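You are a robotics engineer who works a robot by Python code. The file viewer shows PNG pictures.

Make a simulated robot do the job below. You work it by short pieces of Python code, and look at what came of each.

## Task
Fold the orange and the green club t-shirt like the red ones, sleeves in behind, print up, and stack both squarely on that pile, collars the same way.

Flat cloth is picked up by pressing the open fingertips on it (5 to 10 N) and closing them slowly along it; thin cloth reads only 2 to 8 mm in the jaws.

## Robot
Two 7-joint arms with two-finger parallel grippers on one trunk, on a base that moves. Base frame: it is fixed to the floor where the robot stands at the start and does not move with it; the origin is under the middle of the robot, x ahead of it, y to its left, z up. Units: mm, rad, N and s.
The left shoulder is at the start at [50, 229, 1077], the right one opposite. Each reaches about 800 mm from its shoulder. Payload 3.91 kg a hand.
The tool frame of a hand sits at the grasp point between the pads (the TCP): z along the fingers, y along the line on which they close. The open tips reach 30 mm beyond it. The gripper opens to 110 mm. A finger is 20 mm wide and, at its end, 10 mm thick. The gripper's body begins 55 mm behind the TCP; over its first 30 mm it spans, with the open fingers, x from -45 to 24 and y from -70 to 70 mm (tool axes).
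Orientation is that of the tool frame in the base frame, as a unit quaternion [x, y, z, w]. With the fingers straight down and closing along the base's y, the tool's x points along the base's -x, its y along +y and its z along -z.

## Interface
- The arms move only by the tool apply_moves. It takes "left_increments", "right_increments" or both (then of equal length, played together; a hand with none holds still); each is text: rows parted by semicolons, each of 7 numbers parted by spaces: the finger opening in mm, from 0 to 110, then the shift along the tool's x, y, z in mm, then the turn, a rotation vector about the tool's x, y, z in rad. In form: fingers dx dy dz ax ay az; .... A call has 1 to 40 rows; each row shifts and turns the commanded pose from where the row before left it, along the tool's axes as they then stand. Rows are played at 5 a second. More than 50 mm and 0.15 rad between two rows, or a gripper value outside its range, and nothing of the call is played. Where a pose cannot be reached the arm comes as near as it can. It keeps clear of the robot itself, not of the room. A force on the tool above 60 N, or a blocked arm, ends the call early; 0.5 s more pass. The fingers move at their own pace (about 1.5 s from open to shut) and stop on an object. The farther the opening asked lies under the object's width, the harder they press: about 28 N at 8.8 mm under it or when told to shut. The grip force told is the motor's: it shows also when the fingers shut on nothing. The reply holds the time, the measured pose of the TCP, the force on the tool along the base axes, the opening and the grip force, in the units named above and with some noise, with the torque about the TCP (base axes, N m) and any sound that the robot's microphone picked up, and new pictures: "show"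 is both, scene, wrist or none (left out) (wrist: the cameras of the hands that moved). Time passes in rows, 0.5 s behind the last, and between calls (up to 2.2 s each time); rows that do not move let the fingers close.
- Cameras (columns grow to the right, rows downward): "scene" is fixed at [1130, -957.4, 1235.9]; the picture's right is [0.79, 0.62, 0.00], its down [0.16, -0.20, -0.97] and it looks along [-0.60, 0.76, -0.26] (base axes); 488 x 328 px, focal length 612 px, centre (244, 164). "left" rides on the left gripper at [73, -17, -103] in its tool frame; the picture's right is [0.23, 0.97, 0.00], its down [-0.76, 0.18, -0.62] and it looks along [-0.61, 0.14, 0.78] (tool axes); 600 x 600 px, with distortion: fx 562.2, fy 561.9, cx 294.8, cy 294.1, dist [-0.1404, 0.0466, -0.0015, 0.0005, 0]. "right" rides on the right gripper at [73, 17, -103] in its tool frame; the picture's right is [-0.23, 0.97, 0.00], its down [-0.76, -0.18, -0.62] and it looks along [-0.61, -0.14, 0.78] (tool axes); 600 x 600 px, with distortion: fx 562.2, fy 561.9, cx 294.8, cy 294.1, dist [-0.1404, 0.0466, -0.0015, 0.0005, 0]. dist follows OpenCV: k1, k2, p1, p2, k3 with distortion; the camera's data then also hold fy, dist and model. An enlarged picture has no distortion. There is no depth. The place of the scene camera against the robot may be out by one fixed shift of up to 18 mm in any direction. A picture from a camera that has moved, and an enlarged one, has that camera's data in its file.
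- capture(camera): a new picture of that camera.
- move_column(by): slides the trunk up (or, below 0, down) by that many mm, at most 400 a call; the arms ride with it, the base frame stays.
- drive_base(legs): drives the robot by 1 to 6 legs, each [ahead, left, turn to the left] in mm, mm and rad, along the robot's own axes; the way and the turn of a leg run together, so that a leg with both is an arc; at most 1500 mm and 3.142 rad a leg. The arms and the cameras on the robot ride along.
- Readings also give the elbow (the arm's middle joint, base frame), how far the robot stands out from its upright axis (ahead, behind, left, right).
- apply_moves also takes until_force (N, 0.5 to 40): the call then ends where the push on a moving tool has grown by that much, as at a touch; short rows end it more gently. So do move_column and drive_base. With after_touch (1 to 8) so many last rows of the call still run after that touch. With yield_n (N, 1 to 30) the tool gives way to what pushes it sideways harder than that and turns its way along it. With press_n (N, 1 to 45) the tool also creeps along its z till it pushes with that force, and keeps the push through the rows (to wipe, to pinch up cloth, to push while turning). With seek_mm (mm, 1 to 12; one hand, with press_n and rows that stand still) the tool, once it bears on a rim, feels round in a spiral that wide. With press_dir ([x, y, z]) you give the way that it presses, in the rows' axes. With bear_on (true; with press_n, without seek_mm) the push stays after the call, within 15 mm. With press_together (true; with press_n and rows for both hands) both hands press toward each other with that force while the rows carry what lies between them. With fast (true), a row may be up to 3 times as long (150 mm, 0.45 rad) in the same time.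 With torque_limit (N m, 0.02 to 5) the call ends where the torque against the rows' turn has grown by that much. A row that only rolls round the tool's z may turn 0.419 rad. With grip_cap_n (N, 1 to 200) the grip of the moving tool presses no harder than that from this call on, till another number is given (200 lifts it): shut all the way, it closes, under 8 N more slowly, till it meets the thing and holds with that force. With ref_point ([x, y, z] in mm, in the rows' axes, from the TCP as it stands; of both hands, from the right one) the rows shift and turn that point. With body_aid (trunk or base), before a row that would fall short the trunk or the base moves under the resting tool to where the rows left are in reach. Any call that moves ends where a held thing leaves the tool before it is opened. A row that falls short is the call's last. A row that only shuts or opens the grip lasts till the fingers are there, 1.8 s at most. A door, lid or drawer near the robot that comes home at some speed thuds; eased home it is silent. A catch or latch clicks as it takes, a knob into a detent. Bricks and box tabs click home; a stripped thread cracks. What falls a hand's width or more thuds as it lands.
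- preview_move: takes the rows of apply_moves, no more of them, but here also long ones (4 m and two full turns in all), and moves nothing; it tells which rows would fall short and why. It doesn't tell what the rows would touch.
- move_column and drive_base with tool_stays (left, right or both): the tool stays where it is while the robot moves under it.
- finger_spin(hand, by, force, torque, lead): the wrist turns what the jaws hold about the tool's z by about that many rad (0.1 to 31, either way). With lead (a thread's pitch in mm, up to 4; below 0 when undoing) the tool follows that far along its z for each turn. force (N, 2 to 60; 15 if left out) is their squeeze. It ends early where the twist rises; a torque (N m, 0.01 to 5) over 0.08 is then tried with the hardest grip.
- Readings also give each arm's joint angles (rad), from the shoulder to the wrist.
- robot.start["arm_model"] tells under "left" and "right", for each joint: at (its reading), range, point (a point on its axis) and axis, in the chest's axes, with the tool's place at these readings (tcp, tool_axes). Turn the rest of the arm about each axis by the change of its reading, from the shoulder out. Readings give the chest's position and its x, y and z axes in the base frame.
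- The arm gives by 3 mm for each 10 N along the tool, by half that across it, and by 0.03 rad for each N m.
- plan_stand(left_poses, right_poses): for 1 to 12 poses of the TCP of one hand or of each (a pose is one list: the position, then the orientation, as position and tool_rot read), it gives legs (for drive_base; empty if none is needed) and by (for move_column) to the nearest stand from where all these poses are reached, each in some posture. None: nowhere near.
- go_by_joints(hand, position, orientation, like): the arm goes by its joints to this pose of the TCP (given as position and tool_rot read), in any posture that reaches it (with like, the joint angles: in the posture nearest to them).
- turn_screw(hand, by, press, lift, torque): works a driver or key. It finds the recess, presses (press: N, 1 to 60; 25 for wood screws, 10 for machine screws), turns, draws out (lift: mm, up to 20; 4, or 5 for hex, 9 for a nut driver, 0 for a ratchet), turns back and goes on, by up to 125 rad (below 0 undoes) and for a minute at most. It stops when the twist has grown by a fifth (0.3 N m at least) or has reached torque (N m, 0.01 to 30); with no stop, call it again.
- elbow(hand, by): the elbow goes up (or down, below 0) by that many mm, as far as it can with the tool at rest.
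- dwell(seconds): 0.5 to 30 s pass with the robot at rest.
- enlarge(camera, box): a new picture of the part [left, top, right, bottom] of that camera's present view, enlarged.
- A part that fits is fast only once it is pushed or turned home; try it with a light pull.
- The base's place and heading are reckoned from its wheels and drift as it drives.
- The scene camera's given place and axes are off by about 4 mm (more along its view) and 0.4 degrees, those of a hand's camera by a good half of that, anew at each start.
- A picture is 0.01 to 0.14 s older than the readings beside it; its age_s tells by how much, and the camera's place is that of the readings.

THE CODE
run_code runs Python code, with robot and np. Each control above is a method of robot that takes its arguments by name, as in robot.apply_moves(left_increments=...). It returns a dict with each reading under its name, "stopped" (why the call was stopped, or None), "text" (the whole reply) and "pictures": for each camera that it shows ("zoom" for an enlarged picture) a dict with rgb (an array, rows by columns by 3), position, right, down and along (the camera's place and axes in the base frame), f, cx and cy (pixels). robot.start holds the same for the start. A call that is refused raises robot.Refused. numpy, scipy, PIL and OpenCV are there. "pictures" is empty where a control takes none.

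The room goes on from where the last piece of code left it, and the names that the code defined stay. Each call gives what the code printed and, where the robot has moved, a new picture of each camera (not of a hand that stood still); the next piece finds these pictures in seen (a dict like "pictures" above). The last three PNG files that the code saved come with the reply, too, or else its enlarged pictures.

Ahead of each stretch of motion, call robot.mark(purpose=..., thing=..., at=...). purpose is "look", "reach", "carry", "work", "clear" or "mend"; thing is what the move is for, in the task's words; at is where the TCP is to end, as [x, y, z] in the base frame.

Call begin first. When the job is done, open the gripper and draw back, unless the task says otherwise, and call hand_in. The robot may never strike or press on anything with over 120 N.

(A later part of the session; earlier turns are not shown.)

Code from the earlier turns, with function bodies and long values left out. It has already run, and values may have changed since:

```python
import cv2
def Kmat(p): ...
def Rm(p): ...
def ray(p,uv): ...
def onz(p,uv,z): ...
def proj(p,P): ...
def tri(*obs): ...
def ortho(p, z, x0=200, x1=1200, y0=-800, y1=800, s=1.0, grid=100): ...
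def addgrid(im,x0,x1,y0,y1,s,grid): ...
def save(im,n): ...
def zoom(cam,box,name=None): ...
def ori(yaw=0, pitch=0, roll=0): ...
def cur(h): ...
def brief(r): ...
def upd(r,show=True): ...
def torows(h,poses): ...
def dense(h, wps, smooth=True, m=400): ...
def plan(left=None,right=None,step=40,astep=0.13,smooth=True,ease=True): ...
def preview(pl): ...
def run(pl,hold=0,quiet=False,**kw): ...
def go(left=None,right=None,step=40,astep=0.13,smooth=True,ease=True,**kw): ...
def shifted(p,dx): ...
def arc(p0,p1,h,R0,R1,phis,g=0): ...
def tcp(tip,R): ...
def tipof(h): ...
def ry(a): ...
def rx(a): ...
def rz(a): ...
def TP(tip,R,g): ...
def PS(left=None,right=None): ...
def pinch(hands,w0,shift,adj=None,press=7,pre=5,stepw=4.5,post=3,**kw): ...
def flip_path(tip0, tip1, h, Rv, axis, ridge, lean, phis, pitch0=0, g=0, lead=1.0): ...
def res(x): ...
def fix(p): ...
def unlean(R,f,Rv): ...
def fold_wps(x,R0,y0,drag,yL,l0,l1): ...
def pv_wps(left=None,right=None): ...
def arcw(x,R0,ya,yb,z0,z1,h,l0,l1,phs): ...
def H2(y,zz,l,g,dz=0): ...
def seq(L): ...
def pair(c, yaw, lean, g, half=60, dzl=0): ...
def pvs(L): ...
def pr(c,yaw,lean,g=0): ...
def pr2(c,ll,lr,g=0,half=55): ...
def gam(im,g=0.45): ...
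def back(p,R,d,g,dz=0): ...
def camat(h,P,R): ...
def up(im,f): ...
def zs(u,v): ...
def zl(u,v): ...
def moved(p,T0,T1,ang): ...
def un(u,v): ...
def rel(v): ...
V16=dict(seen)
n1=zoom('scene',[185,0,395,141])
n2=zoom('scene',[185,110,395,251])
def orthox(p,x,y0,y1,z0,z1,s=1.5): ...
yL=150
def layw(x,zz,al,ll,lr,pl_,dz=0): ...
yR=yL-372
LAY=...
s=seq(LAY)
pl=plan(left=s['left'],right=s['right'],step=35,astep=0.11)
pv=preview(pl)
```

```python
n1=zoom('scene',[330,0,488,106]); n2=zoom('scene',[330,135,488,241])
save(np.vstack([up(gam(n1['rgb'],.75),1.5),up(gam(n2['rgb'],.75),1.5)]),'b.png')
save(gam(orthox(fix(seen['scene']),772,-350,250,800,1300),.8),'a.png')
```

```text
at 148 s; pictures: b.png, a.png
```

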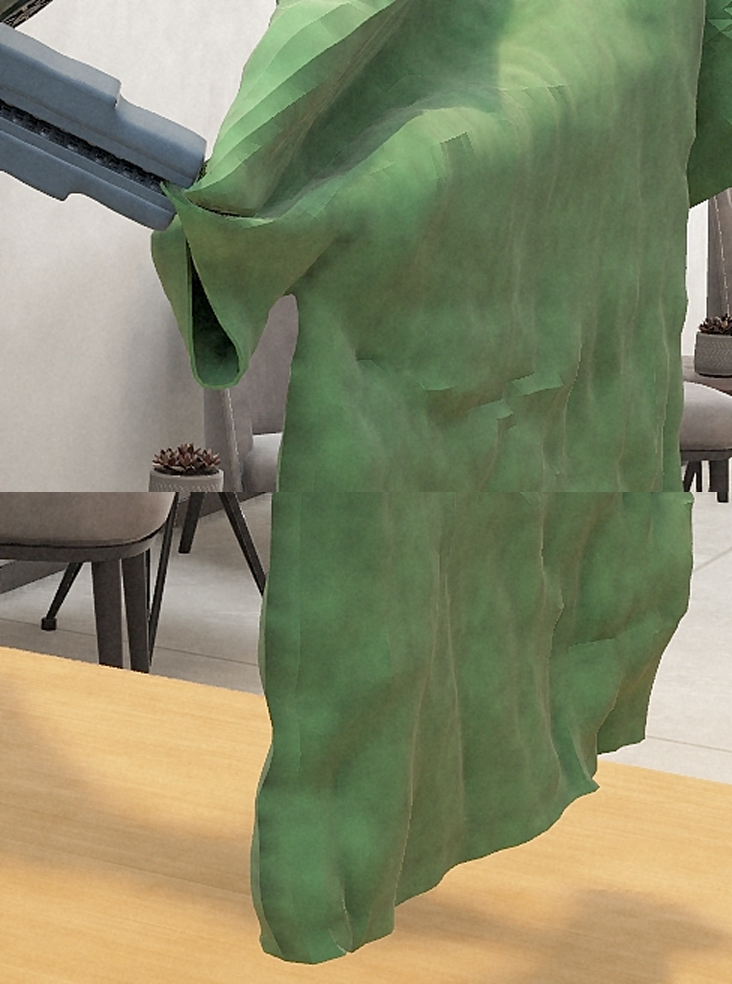

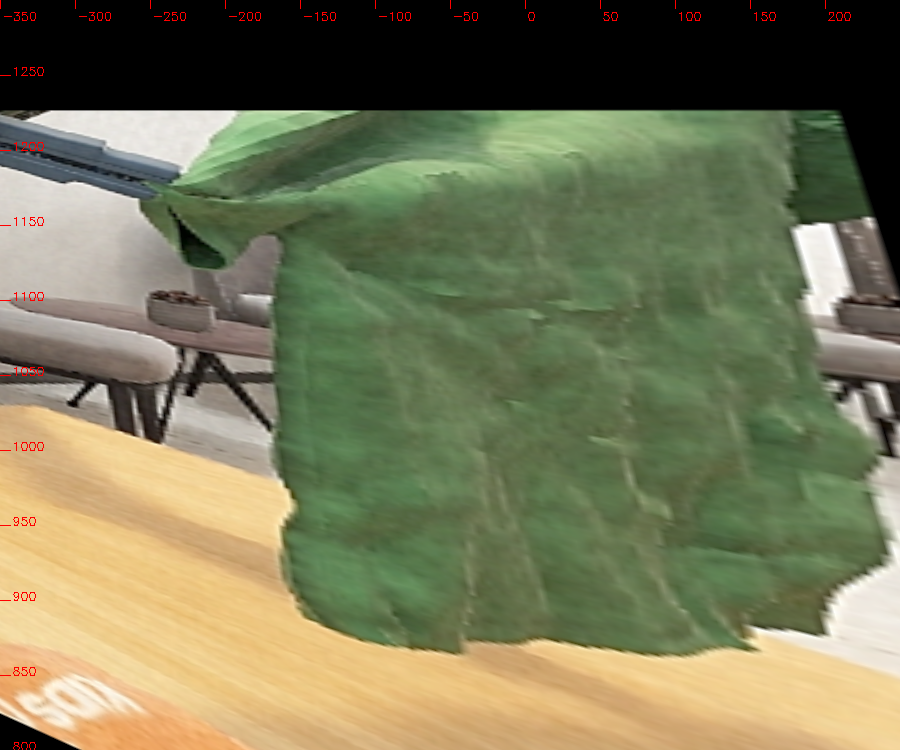

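```python
yR=yL-369
LAY=[layw(895,1238,90,74,70,0),layw(886,1194,90,73,68,0),layw(820,1132,80,64,62,0),layw(740,1058,70,55,58,3),layw(660,990,62,48,52,8),layw(580,928,50,38,45,15),layw(512,872,28,28,40,22),layw(472,838,10,22,36,26),layw(458,824,2,18,35,26)]
s=seq(LAY); pl=plan(left=s['left'],right=s['right'],step=30,astep=0.11); pv=preview(pl)
if 'every row' in pv['text']: r=run(pl)
z=zoom('scene',[180,130,488,328],'a.png')
save(ortho(fix(z),806,340,950,-350,330,1.6,50),'b.png')
```

```text
26 rows; every row is in reach
t 154.0 stopped: None
  left [449.1, 164.1, 849.7] z [0.27, -0.44, -0.85] y [0.95, -0.0, 0.31] F [0.3, -0.7, -0.2] w 2.8 g 5.4 q [1.854, 1.304, -2.154, 2.384, 1.344, -0.761, -0.543] elb [244.2, 493.1, 1094.0]
  right [536.3, -232.6, 845.0] z [0.51, 0.47, -0.72] y [-0.82, 0.01, -0.58] F [0.1, 0.4, -0.2] w 2.8 g 28.0 q [2.091, 1.1, -2.552, 2.203, 0.834, -0.335, -0.183] elb [289.0, -530.8, 1138.0]
  base [97.6, -32.5, -0.0] chest [98.4, -31.0, 1077.5]
at 154 s; pictures: scene, right, left, a.png, b.png
```

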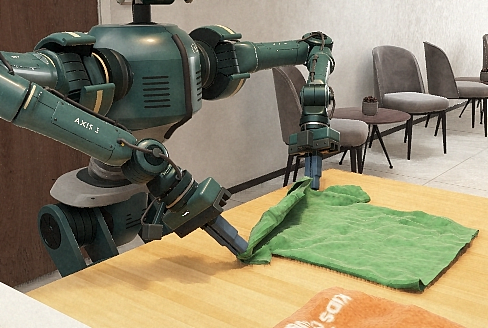

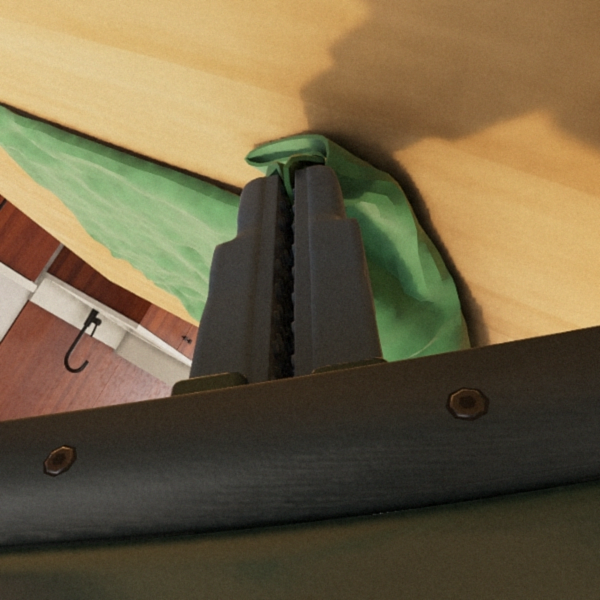

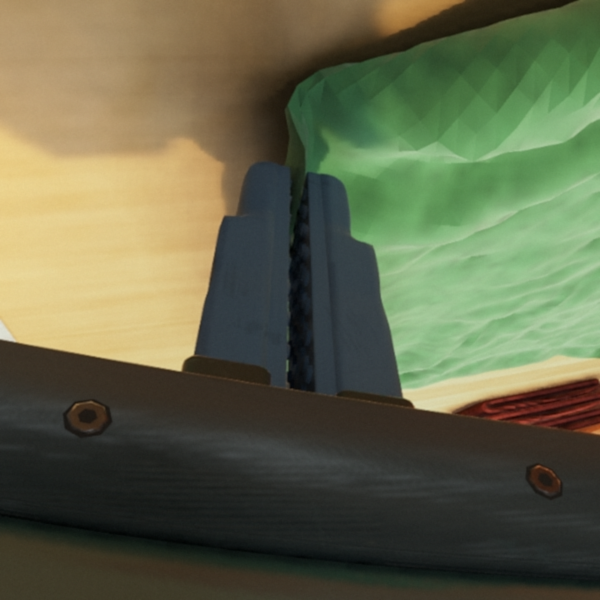

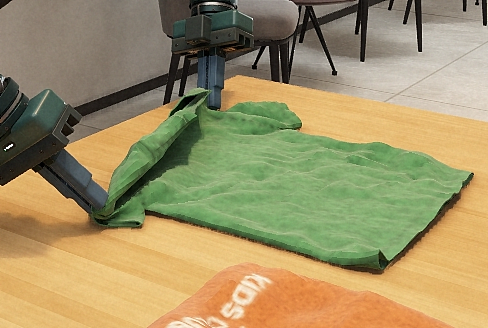

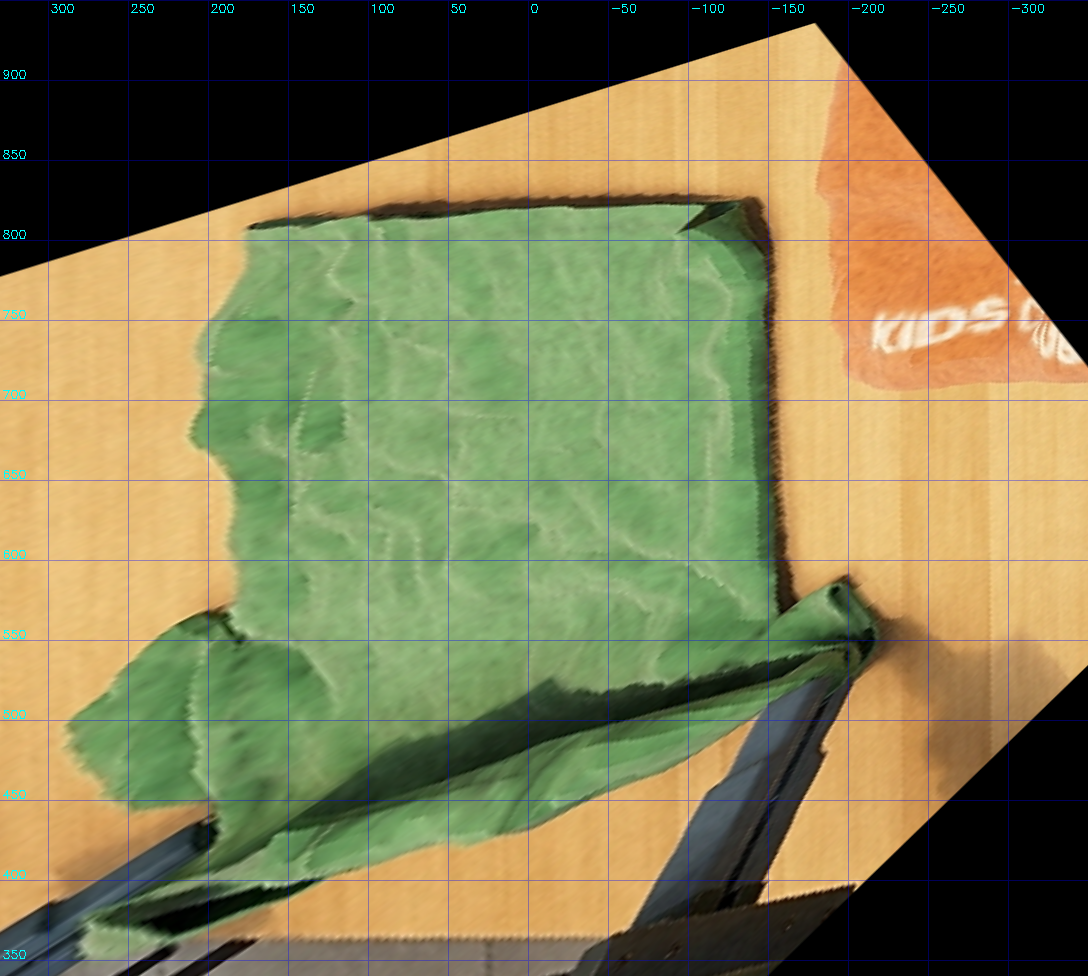

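```python
z2=zoom('scene',[225,160,345,275]); save(up(gam(z2['rgb'],.8),2),'a.png')
zf=fix(z)
for uv,ys in[((135,143),(-150,-130,-110)),((178,105),(-70,-45,-20)),((200,90),(30,65,100)),((187,122),(-70,-45,-20)),((150,170),(-150,-130,-110))]:
    o,v=ray(zf,uv); print(uv,[o+v*(y-o[1])/v[1] for y in ys])
print([onz(seen['right'],uv,815) for uv in[(468,340),(440,250),(400,185)]])
```

```text
(135, 143) [array([ 546.7, -150. ,  875.6]), array([ 532.1, -130. ,  866.8]), array([ 517.4, -110. ,  858.1])]
(178, 105) [array([548.1, -70. , 899.5]), array([531.5, -45. , 890.2]), array([514.9, -20. , 880.9])]
(200, 90) [array([513.9,  30. , 888. ]), array([491.8,  65. , 875.9]), array([469.7, 100. , 863.8])]
(187, 122) [array([560.9, -70. , 881.8]), array([544.6, -45. , 872. ]), array([528.4, -20. , 862.2])]
(150, 170) [array([ 567.1, -150. ,  849.3]), array([ 553. , -130. ,  839.9]), array([ 538.8, -110. ,  830.5])]
[array([ 499.7, -143.7,  815. ]), array([ 512.8, -207. ,  815. ]), array([ 523.5, -232.6,  815. ])]
at 154 s; pictures: a.png
```

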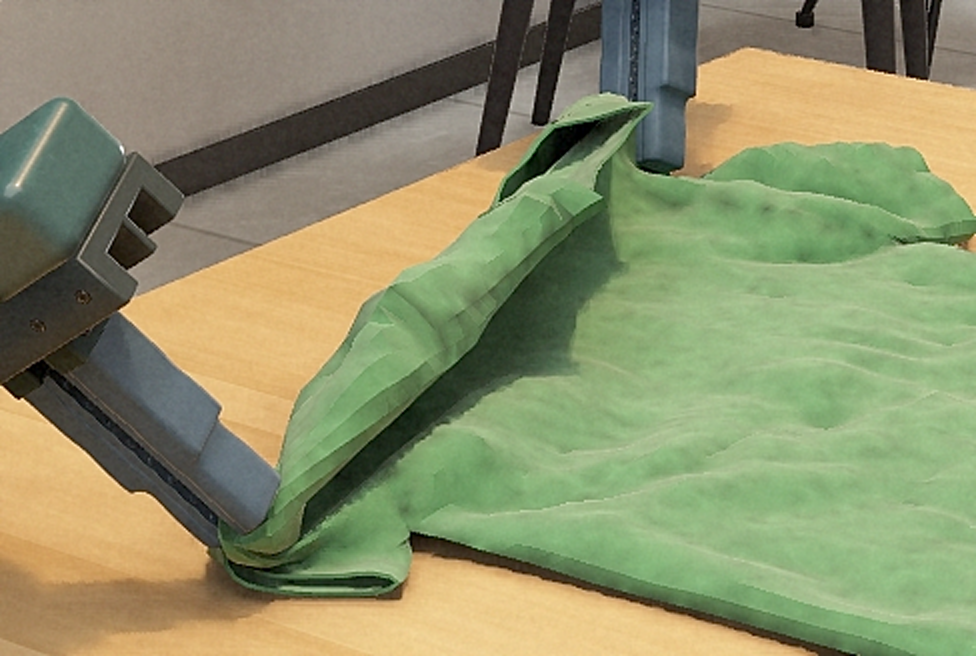

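```python
WL=[TP([445,152,824],ry(-18)*ori(-90,32),0),TP([432,153,820],ry(-18)*ori(-90,36),0)]
WR=[TP([505,-224,828],ry(-40)*ori(90,28),0),TP([465,-224,824],ry(-42)*ori(90,30),0)]
pl=plan(left=WL,right=WR,step=16); pv=preview(pl)
if 'every row' in pv['text']: r=run(pl)
z=zoom('scene',[180,130,488,328],'a.png')
z2=zoom('scene',[205,155,345,275]); save(up(gam(z2['rgb'],.8),2),'b.png')
```

```text
7 rows; every row is in reach
t 156.6 stopped: None
  left [425.3, 170.3, 843.6] z [0.25, -0.59, -0.77] y [0.95, 0.0, 0.31] F [0.5, -0.6, 0.0] w 2.8 g 5.7 q [1.813, 1.47, -2.189, 2.396, 1.536, -0.632, -0.86] elb [195.2, 505.1, 1074.9]
  right [448.1, -238.8, 843.5] z [0.58, 0.5, -0.65] y [-0.75, -0.0, -0.67] F [0.2, 0.4, 0.0] w 2.8 g 28.0 q [1.81, 1.525, -2.342, 2.501, 0.567, -0.482, -0.332] elb [181.1, -568.9, 1067.9]
  base [97.6, -32.5, -0.0] chest [98.5, -31.0, 1074.7]
at 157 s; pictures: scene, right, left, a.png, b.png
```

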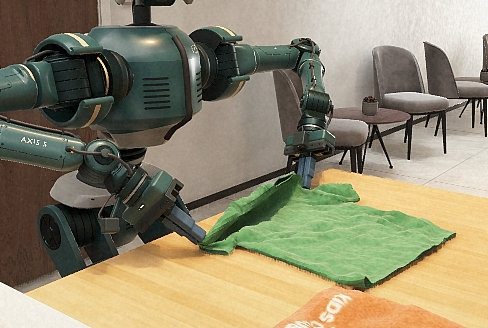

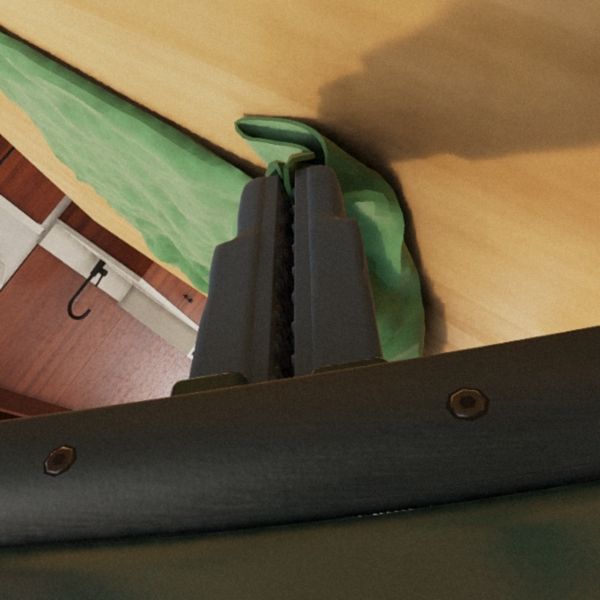

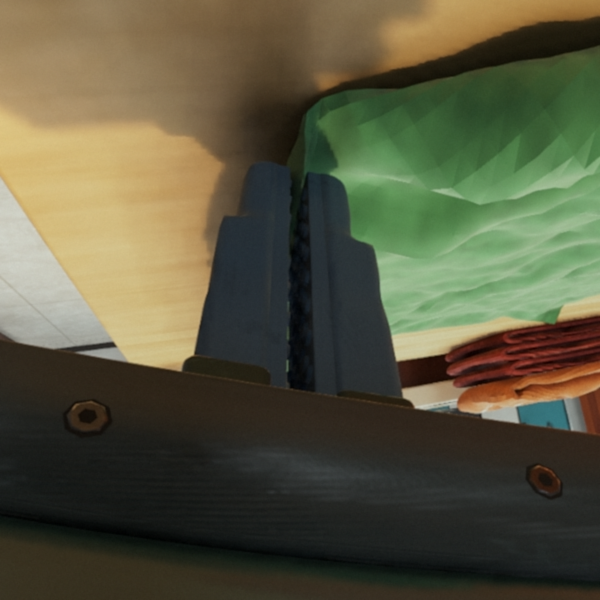

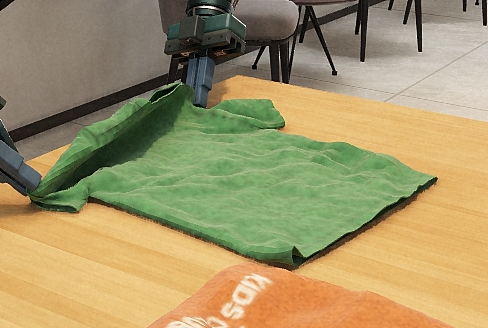

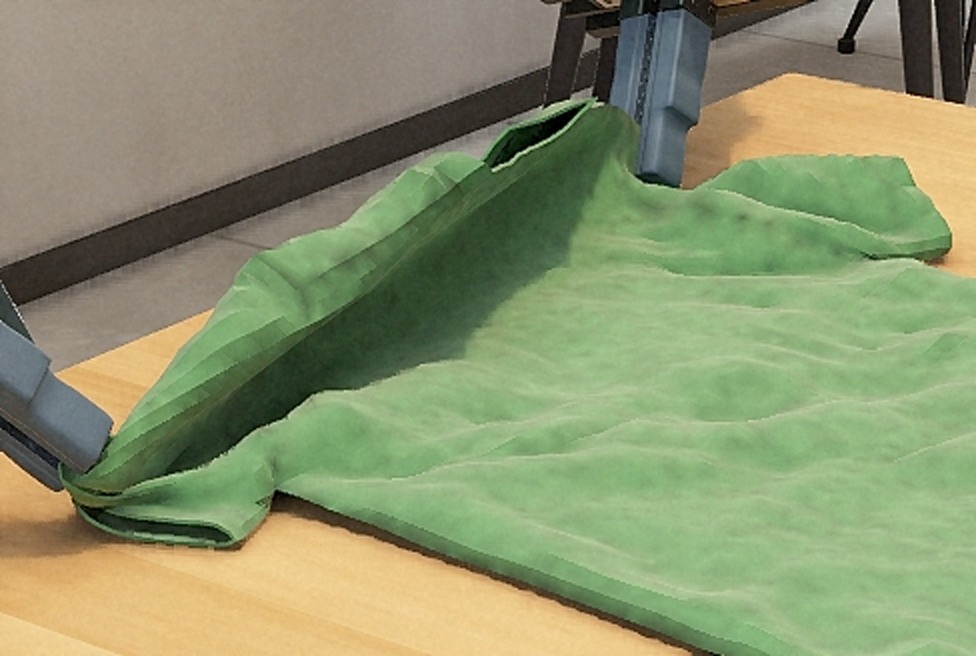

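```python
robot.mark(purpose='reach',thing='the right shoulder of the green t-shirt',at=[480,-190,990])
pR,RR=cur('right')
r=run({'right':[back(pR,RR,0,14,2),back(pR,RR,3,26,5),back(pR,RR,15,30,8)]},quiet=True)
pl=plan(right=[TP([445,-245,865],ry(-32)*ori(90,26),40),TP([470,-190,960],ori(90,8),60)],step=30); pv=preview(pl)
if 'every row' in pv['text']: r=run(pl)
z2=zoom('scene',[185,150,345,275]); save(up(gam(z2['rgb'],.8),2),'b.png')
```

```text
8 rows; right hand would fall short: row 1, 2, 3, 4, 5, 6 (row 1: joint 4 at its end (1 is at the shoulder); short by 12.0 mm and 0.035 rad; another posture of the arm reaches the last pose; with body_aid the robot looks for a place from which the rows are in reach)
at 158 s; pictures: scene, right, b.png
```

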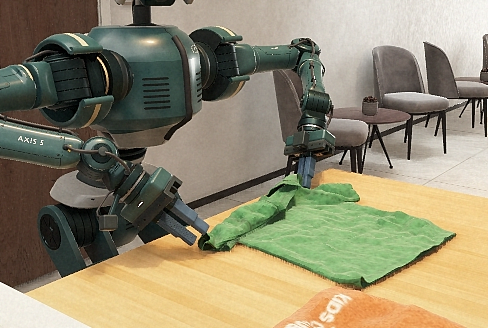

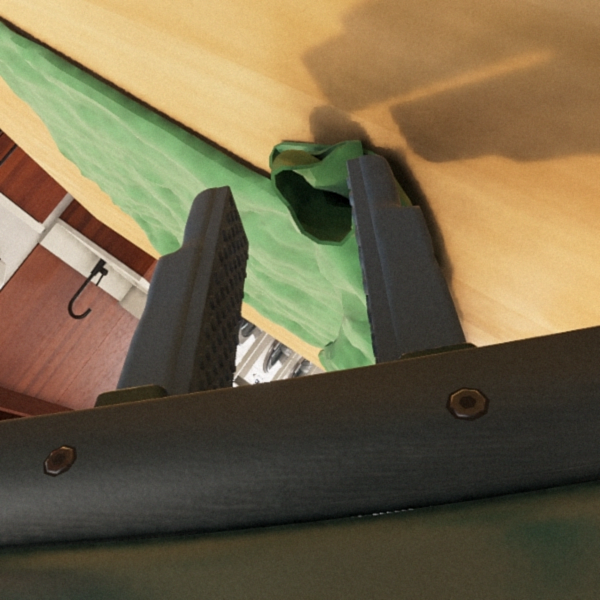

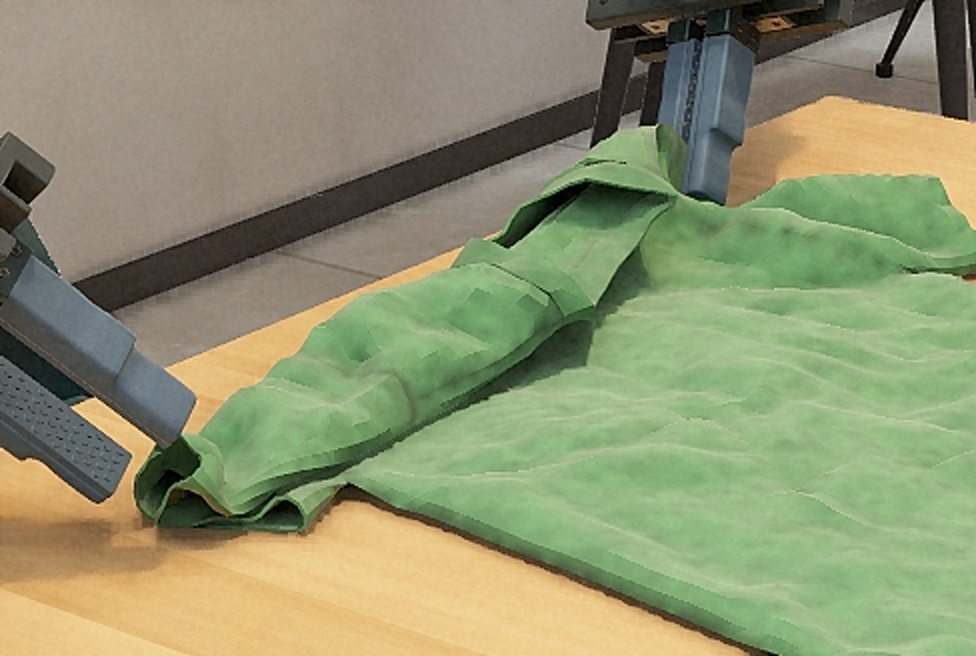

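```python
pl=plan(right=[TP([478,-228,880],ry(-30)*ori(90,24),40),TP([490,-175,915],ori(90,4),50)],step=25); pv=preview(pl)
if 'every row' in pv['text']: r=run(pl)
z2=zoom('scene',[185,150,345,275]); save(up(gam(z2['rgb'],.8),2),'b.png')
```

```text
9 rows; right hand would fall short: row 2 (row 2: joint 4 at its end (1 is at the shoulder); short by 23.0 mm and 0.087 rad; another posture of the arm reaches the last pose; with body_aid the robot looks for a place from which the rows are in reach)
at 159 s; pictures: scene, b.png
```

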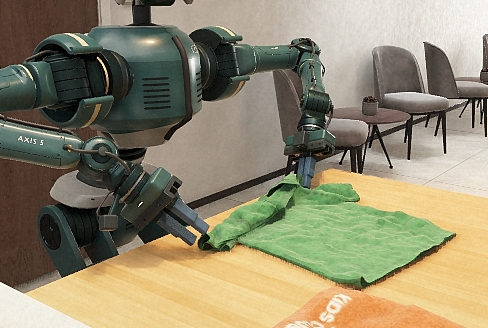

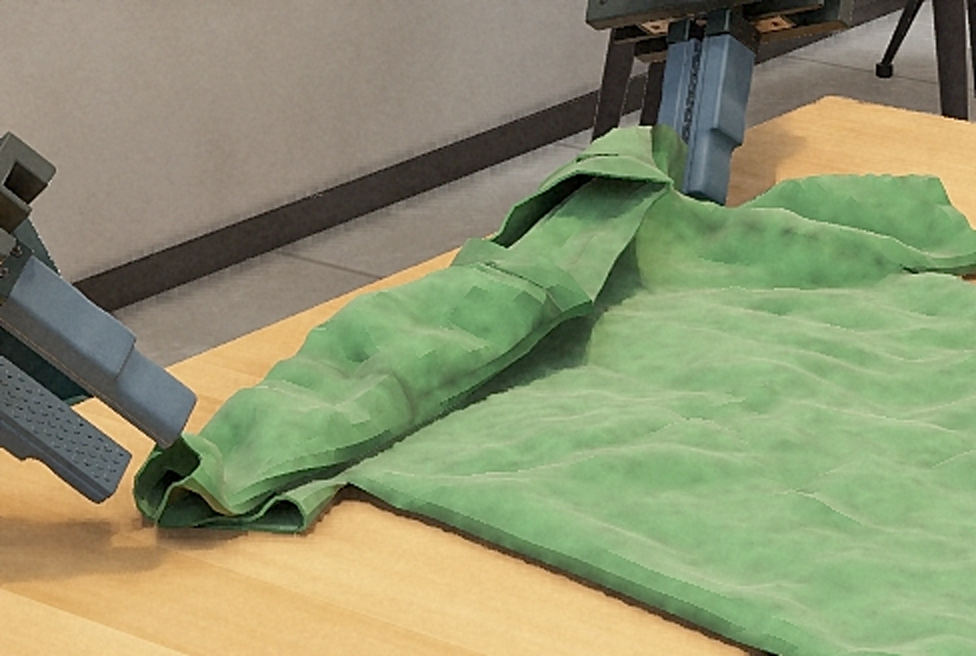

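```python
print(tipof('right'))
pl=plan(right=[TP([470,-232,865],ry(-28)*ori(90,28),36),TP([492,-205,900],ry(-10)*ori(90,16),44),TP([495,-170,915],ori(90,5),50)],step=25); pv=preview(pl)
if 'every row' in pv['text']: r=run(pl)
```

```text
[ 464.8 -226.3  829.5]
8 rows; every row is in reach
t 160.5 stopped: None
  left [425.3, 170.3, 843.8] z [0.25, -0.59, -0.77] y [0.95, 0.0, 0.31] F [0.2, 0.0, 0.2] w 2.8 g 5.6 q [1.813, 1.47, -2.189, 2.396, 1.538, -0.632, -0.86] elb [195.2, 505.1, 1074.9]
  right [495.2, -171.7, 944.9] z [0.0, 0.08, -1.0] y [-1.0, 0.0, 0.0] F [-0.2, -0.1, 0.0] w 48.2 g 0.1 q [2.039, 0.75, -1.923, 2.021, 1.901, -1.328, -0.384] elb [367.0, -457.0, 1176.8]
  base [97.6, -32.5, -0.0] chest [98.4, -31.1, 1074.8]
at 161 s; pictures: scene, right
```

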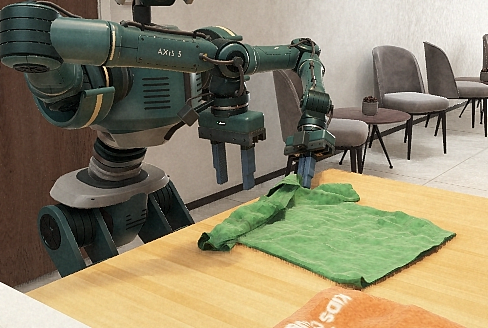

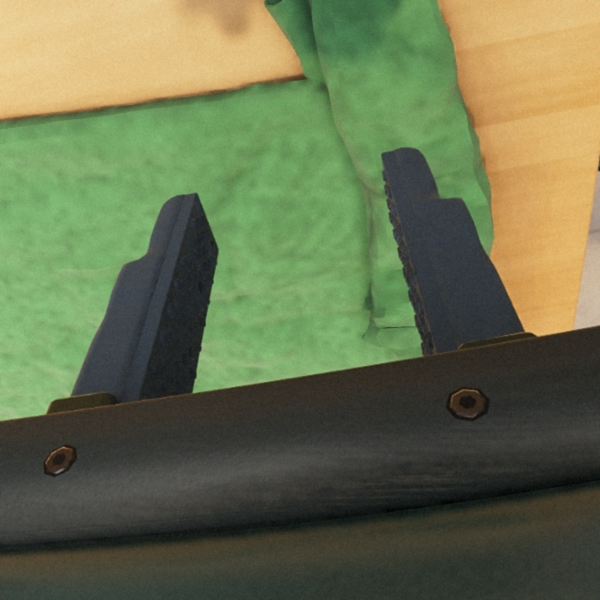

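```python
V17=dict(seen)
z2=zoom('scene',[185,150,345,275]); z2f=fix(z2)
zr_=zoom('right',[220,20,540,340]); save(gam(zr_['rgb'],.9),'a.png'); save(up(gam(z2['rgb'],.8),2),'b.png')
print('neck',tri((V17['right'],(366,333)),(z2f,(592/2,305/2))))
ce=np.array([(230,515),(300,490),(345,465),(410,432),(470,392),(530,352),(592,312)],float)/2
cs=np.stack([np.linspace(ce[0,0],ce[-1,0],150),np.interp(np.linspace(ce[0,0],ce[-1,0],150),ce[:,0],ce[:,1])],1)
for a in[(312,20),(327,85),(340,130),(363,185),(372,250),(371,305)]:
    best=min(((tri((V17['right'],a),(z2f,tuple(b))),tuple(b*2)) for b in cs),key=lambda t:t[0][1][0]); print(a,np.round(best[1]),best[0])
print('armpit',onz(V17['right'],(305,78),804),'side',onz(V17['right'],(5,122),804),'roll near side',[onz(V17['right'],uv,820) for uv in[(440,10),(475,130),(492,220)]])
```

```text
neck (array([489.8, -12.4, 828.1]), [4.3, 4.3])
(312, 20) [274. 499.] (array([ 482.3, -183.2,  807.2]), [0.2, 0.2])
(327, 85) [327. 475.] (array([ 481.9, -154.5,  806.7]), [0.0, 0.0])
(340, 130) [364. 456.] (array([ 480.2, -132.2,  806.4]), [0.2, 0.2])
(363, 185) [410. 432.] (array([474.6, -98.6, 803.4]), [0.1, 0.1])
(372, 250) [475. 388.] (array([476.1, -61.4, 809.5]), [0.1, 0.1])
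(371, 305) [541. 345.] (array([482.3, -29.4, 818.4]), [0.2, 0.2])
armpit [ 490.6 -158.7  804. ] side [ 629.1 -174.3  804. ] roll near side [array([ 434., -180.,  820.]), array([ 422.7, -125.9,  820. ]), array([415.5, -74.7, 820. ])]
at 161 s; pictures: a.png, b.png
```

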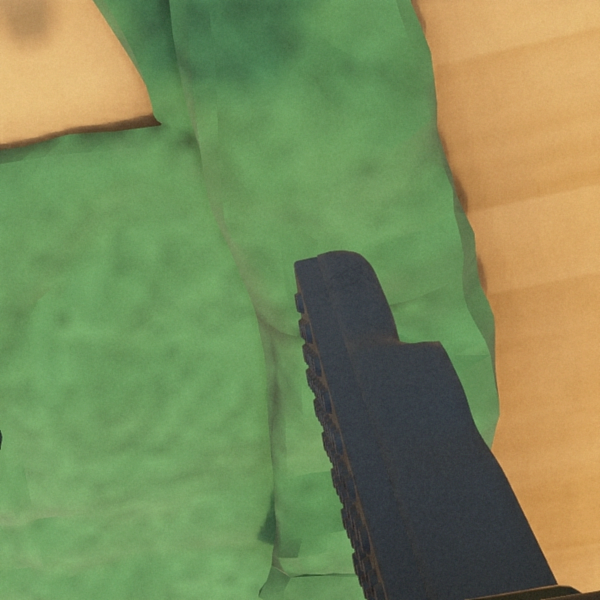

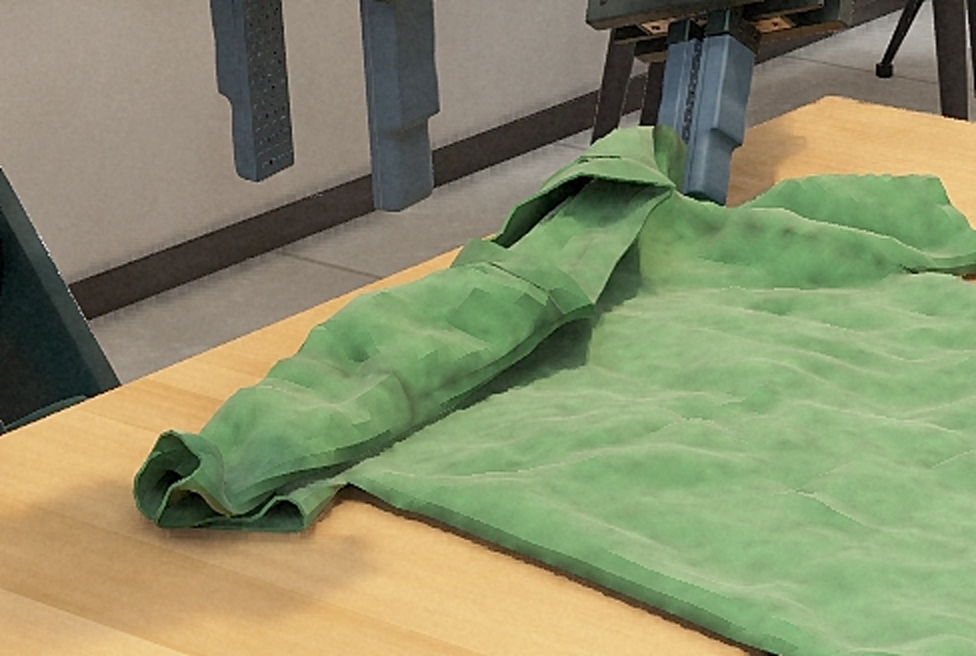

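```python
RV=ori(90,3)
robot.mark(purpose='reach',thing='the right shoulder of the green t-shirt',at=[464,-100,842])
pl=plan(right=[TP([470,-110,880],RV,42),TP([464,-99,840],RV,42),TP([464,-98,812],RV,42)],step=22); pv=preview(pl)
if 'every row' in pv['text']:
    r=run(pl)
    z2=zoom('scene',[185,150,345,275]); save(up(gam(z2['rgb'],.8),2),'b.png')
```

```text
8 rows; every row is in reach
t 162.5 stopped: None
  left [425.3, 170.3, 843.8] z [0.25, -0.59, -0.77] y [0.95, 0.0, 0.31] F [0.1, 0.0, 0.1] w 2.8 g 5.3 q [1.815, 1.471, -2.189, 2.398, 1.538, -0.634, -0.86] elb [195.2, 505.1, 1074.9]
  right [463.9, -100.5, 841.4] z [0.0, 0.06, -1.0] y [-1.0, 0.0, 0.0] F [0.0, -0.1, 0.4] w 41.9 g 0.1 q [1.868, 0.475, -2.04, 2.051, 1.67, -1.105, -0.075] elb [424.1, -385.0, 1149.1]
  base [97.6, -32.5, -0.0] chest [98.5, -31.1, 1074.5]
at 163 s; pictures: scene, right, b.png
```

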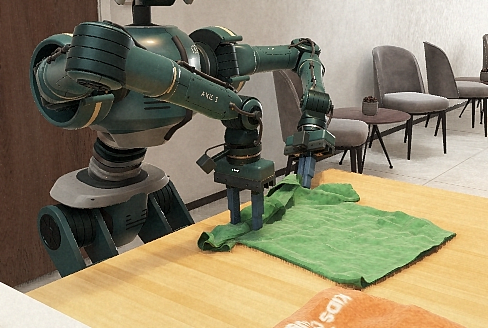

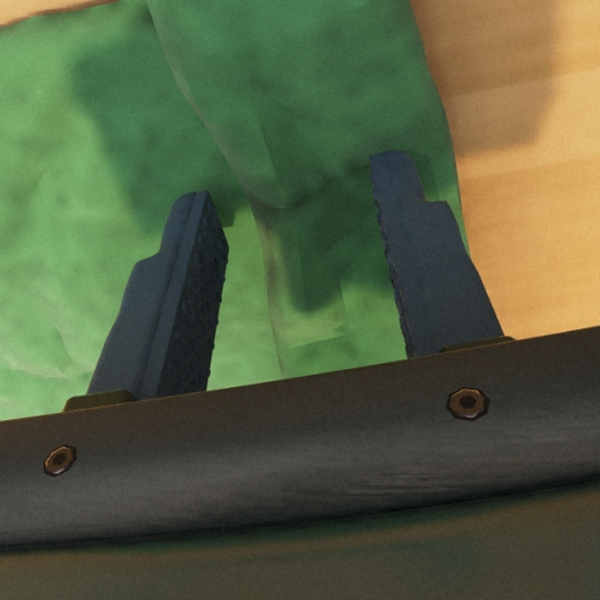

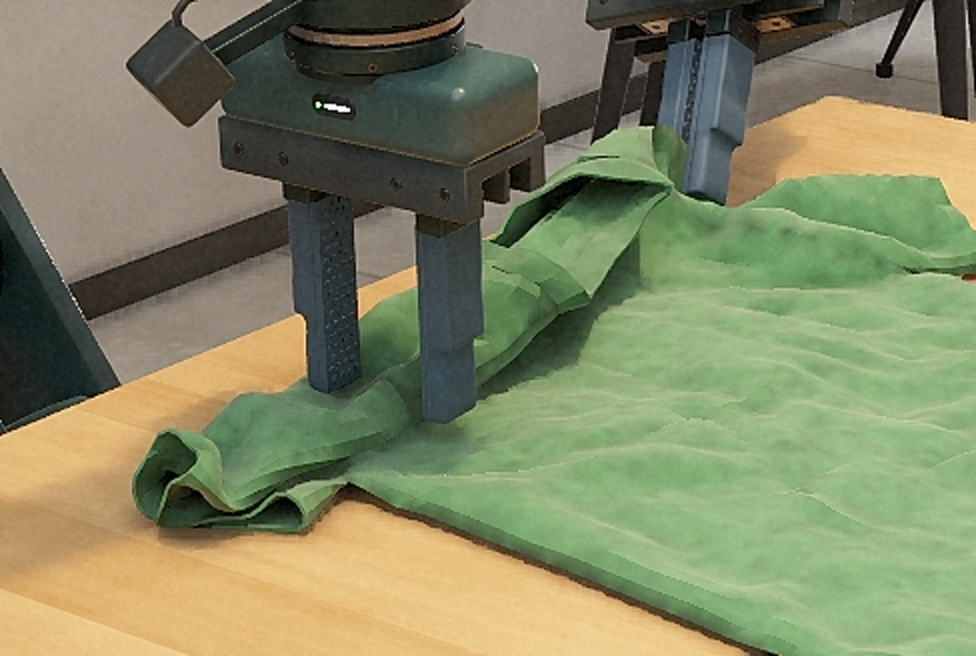

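```python
pl={'right':[TP([464,-98,810],RV,42)]+[TP([464-6*i/9,-98,810],RV,42*(1-i/9)) for i in range(1,10)]+[TP([458,-98,810],RV,0)]*2}
r=run(pl)
z2=zoom('scene',[185,150,345,275]); save(up(gam(z2['rgb'],.8),2),'b.png')
```

```text
t 167.5 stopped: None
  left [425.3, 170.3, 843.7] z [0.25, -0.59, -0.77] y [0.95, 0.0, 0.31] F [0.3, 0.0, 0.1] w 2.8 g 4.8 q [1.813, 1.471, -2.189, 2.398, 1.538, -0.632, -0.86] elb [195.2, 505.1, 1074.9]
  right [457.7, -99.0, 840.5] z [-0.0, 0.04, -1.0] y [-1.0, 0.0, 0.0] F [0.1, -0.2, 0.3] w 2.5 g 27.8 q [1.868, 0.463, -2.04, 2.065, 1.663, -1.114, -0.049] elb [425.0, -381.0, 1150.0]
  base [97.6, -32.5, -0.0] chest [98.4, -31.1, 1074.4]
at 168 s; pictures: scene, right, b.png
```

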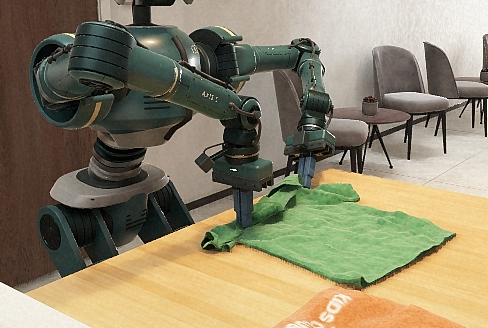

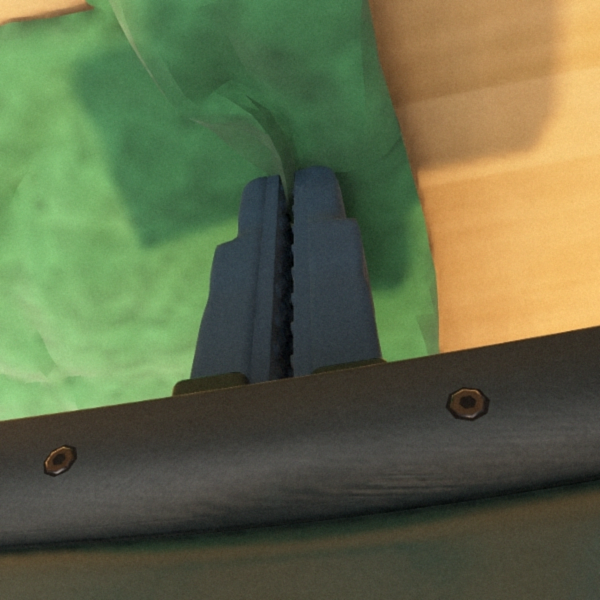

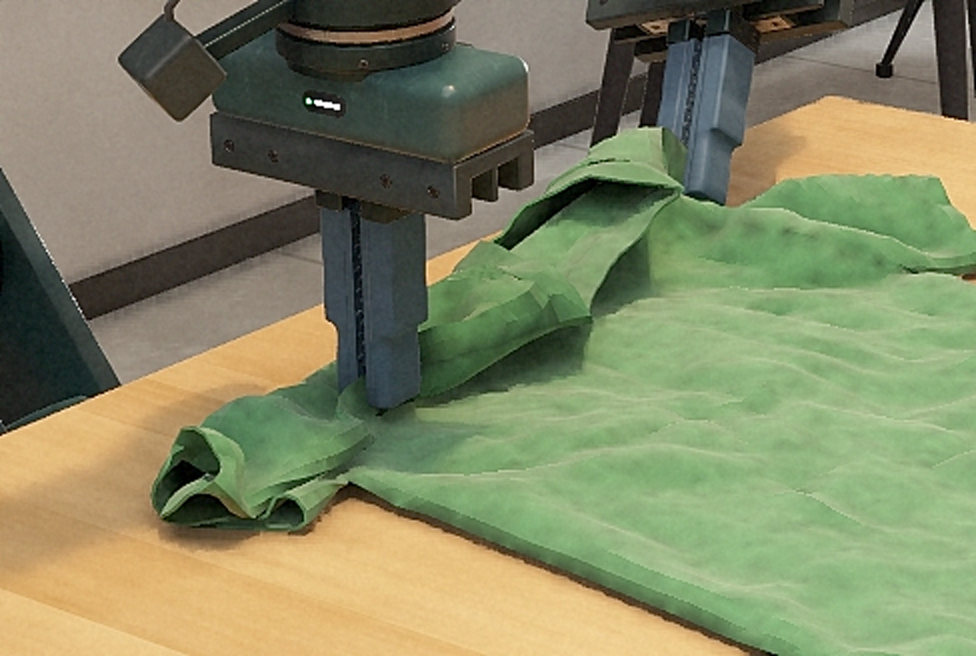

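```python
robot.mark(purpose='work',thing='lay the green t-shirt flat, back up',at=[455,165,850])
def sh(x,zz,half,lean,pt,yc=15): return {'left':TP([x,yc+half,zz],ry(-lean)*ori(-90,pt),0),'right':TP([x,yc-half,zz],ry(-lean)*ori(90,pt),0)}
WL=[TP([470,153,905],ry(-16)*ori(-90,26),0),TP([560,152,1070],ry(-25)*ori(-90,14),0),sh(690,1245,136,48,6)['left']]
WR=[TP([478,-104,902],ry(-6)*ori(90,5),0),TP([560,-114,1070],ry(-22)*ori(90,6),0),sh(690,1245,136,48,6)['right']]
pl=plan(left=WL,right=WR,step=32); pv=preview(pl)
if 'every row' in pv['text']: r=run(pl,hold=2)
n1=zoom('scene',[290,0,488,133]); n2=zoom('scene',[290,120,488,253])
save(np.vstack([up(gam(n1['rgb'],.75),1.5),up(gam(n2['rgb'],.75),1.5)]),'b.png')
save(gam(orthox(fix(seen['scene']),695,-300,300,800,1300),.8),'a.png')
```

```text
17 rows; every row is in reach
t 171.9 stopped: None
  left [666.9, 154.3, 1265.0] z [0.74, -0.1, -0.67] y [0.67, -0.0, 0.74] F [0.1, 0.1, -0.1] w 2.8 g 5.6 q [2.342, 0.627, -1.689, 1.389, 1.623, -1.333, -0.82] elb [337.0, 364.1, 1257.1]
  right [667.6, -124.9, 1264.6] z [0.74, 0.11, -0.66] y [-0.67, -0.0, -0.75] F [-0.1, 0.0, -0.2] w 2.4 g 28.1 q [2.372, 0.419, -1.74, 1.328, 1.646, -1.297, -0.672] elb [355.1, -367.0, 1282.1]
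  base [97.6, -32.5, -0.0] chest [98.5, -31.0, 1075.2]
at 173 s; pictures: scene, right, left, b.png, a.png
```

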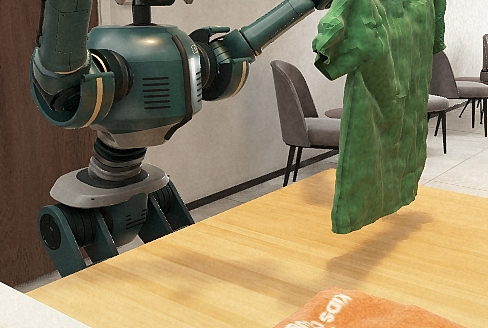

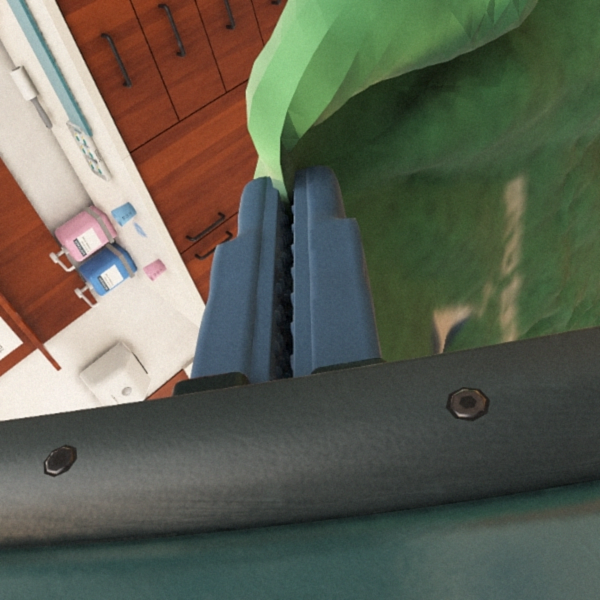

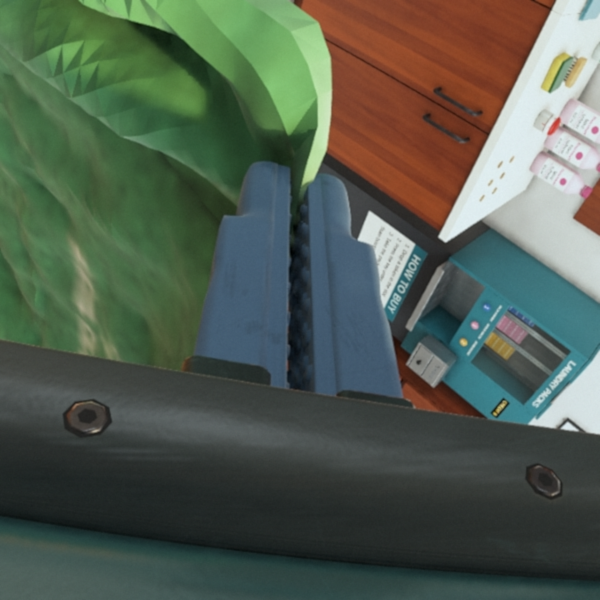

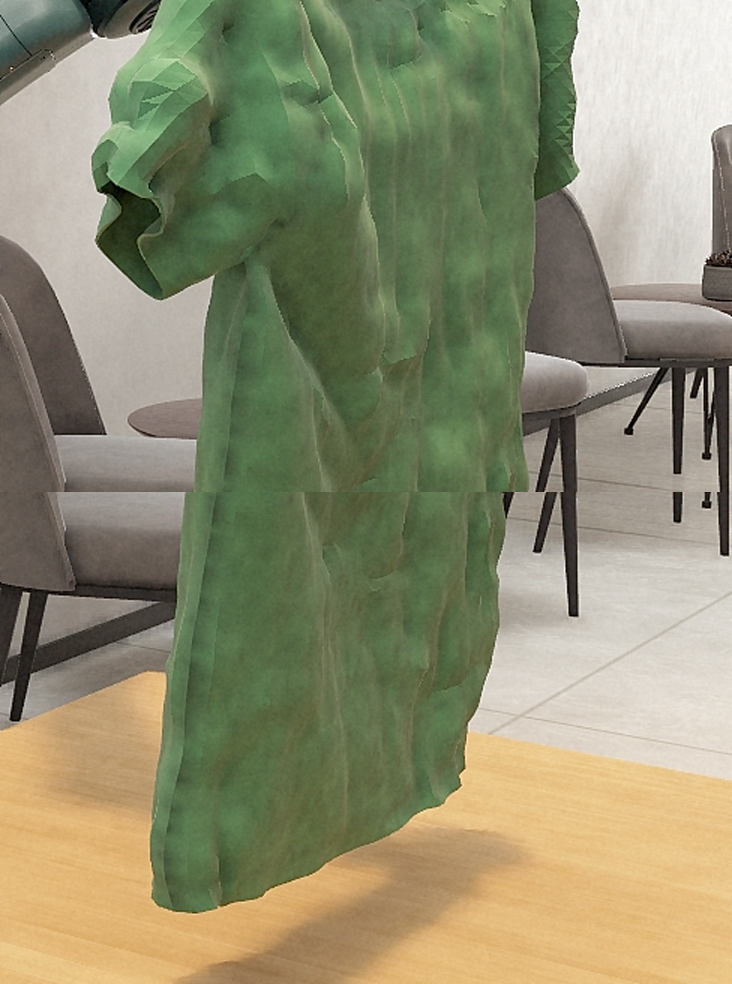

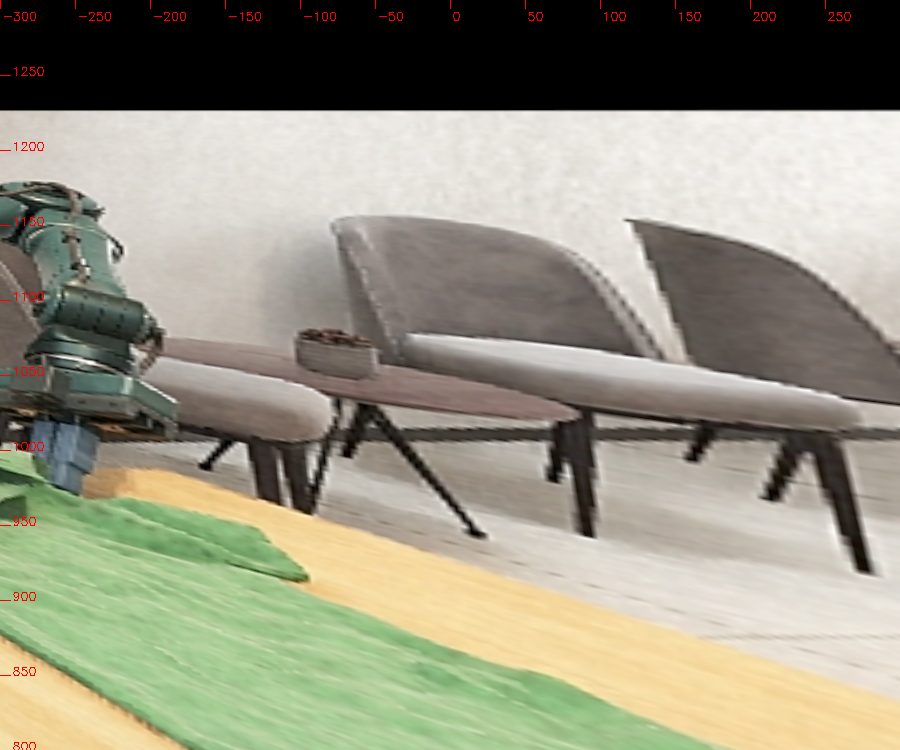

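```python
save(gam(orthox(fix(seen['scene']),695,-300,300,800,1300),.8),'a.png')
s=seq([sh(790,1245,142,62,6),sh(893,1236,144,74,4)])
pl=plan(left=s['left'],right=s['right'],step=30); pv=preview(pl)
if 'every row' in pv['text']: r=run(pl)
```

```text
8 rows; every row is in reach
t 176.9 stopped: None
  left [864.1, 160.9, 1244.1] z [0.96, -0.07, -0.28] y [0.28, 0.0, 0.96] F [0.2, -1.0, 0.0] w 2.8 g 5.2 q [2.026, 0.339, -1.737, 0.789, 1.281, -0.686, -0.946] elb [417.0, 284.0, 1203.9]
  right [863.9, -132.1, 1244.2] z [0.96, 0.07, -0.28] y [-0.28, 0.0, -0.96] F [-0.1, 1.2, 0.0] w 2.4 g 27.5 q [2.051, 0.134, -1.829, 0.686, 1.281, -0.709, -0.801] elb [426.1, -281.0, 1214.1]
  base [97.6, -32.5, -0.0] chest [98.5, -31.1, 1075.2]
at 177 s; pictures: scene, right, left, a.png
```

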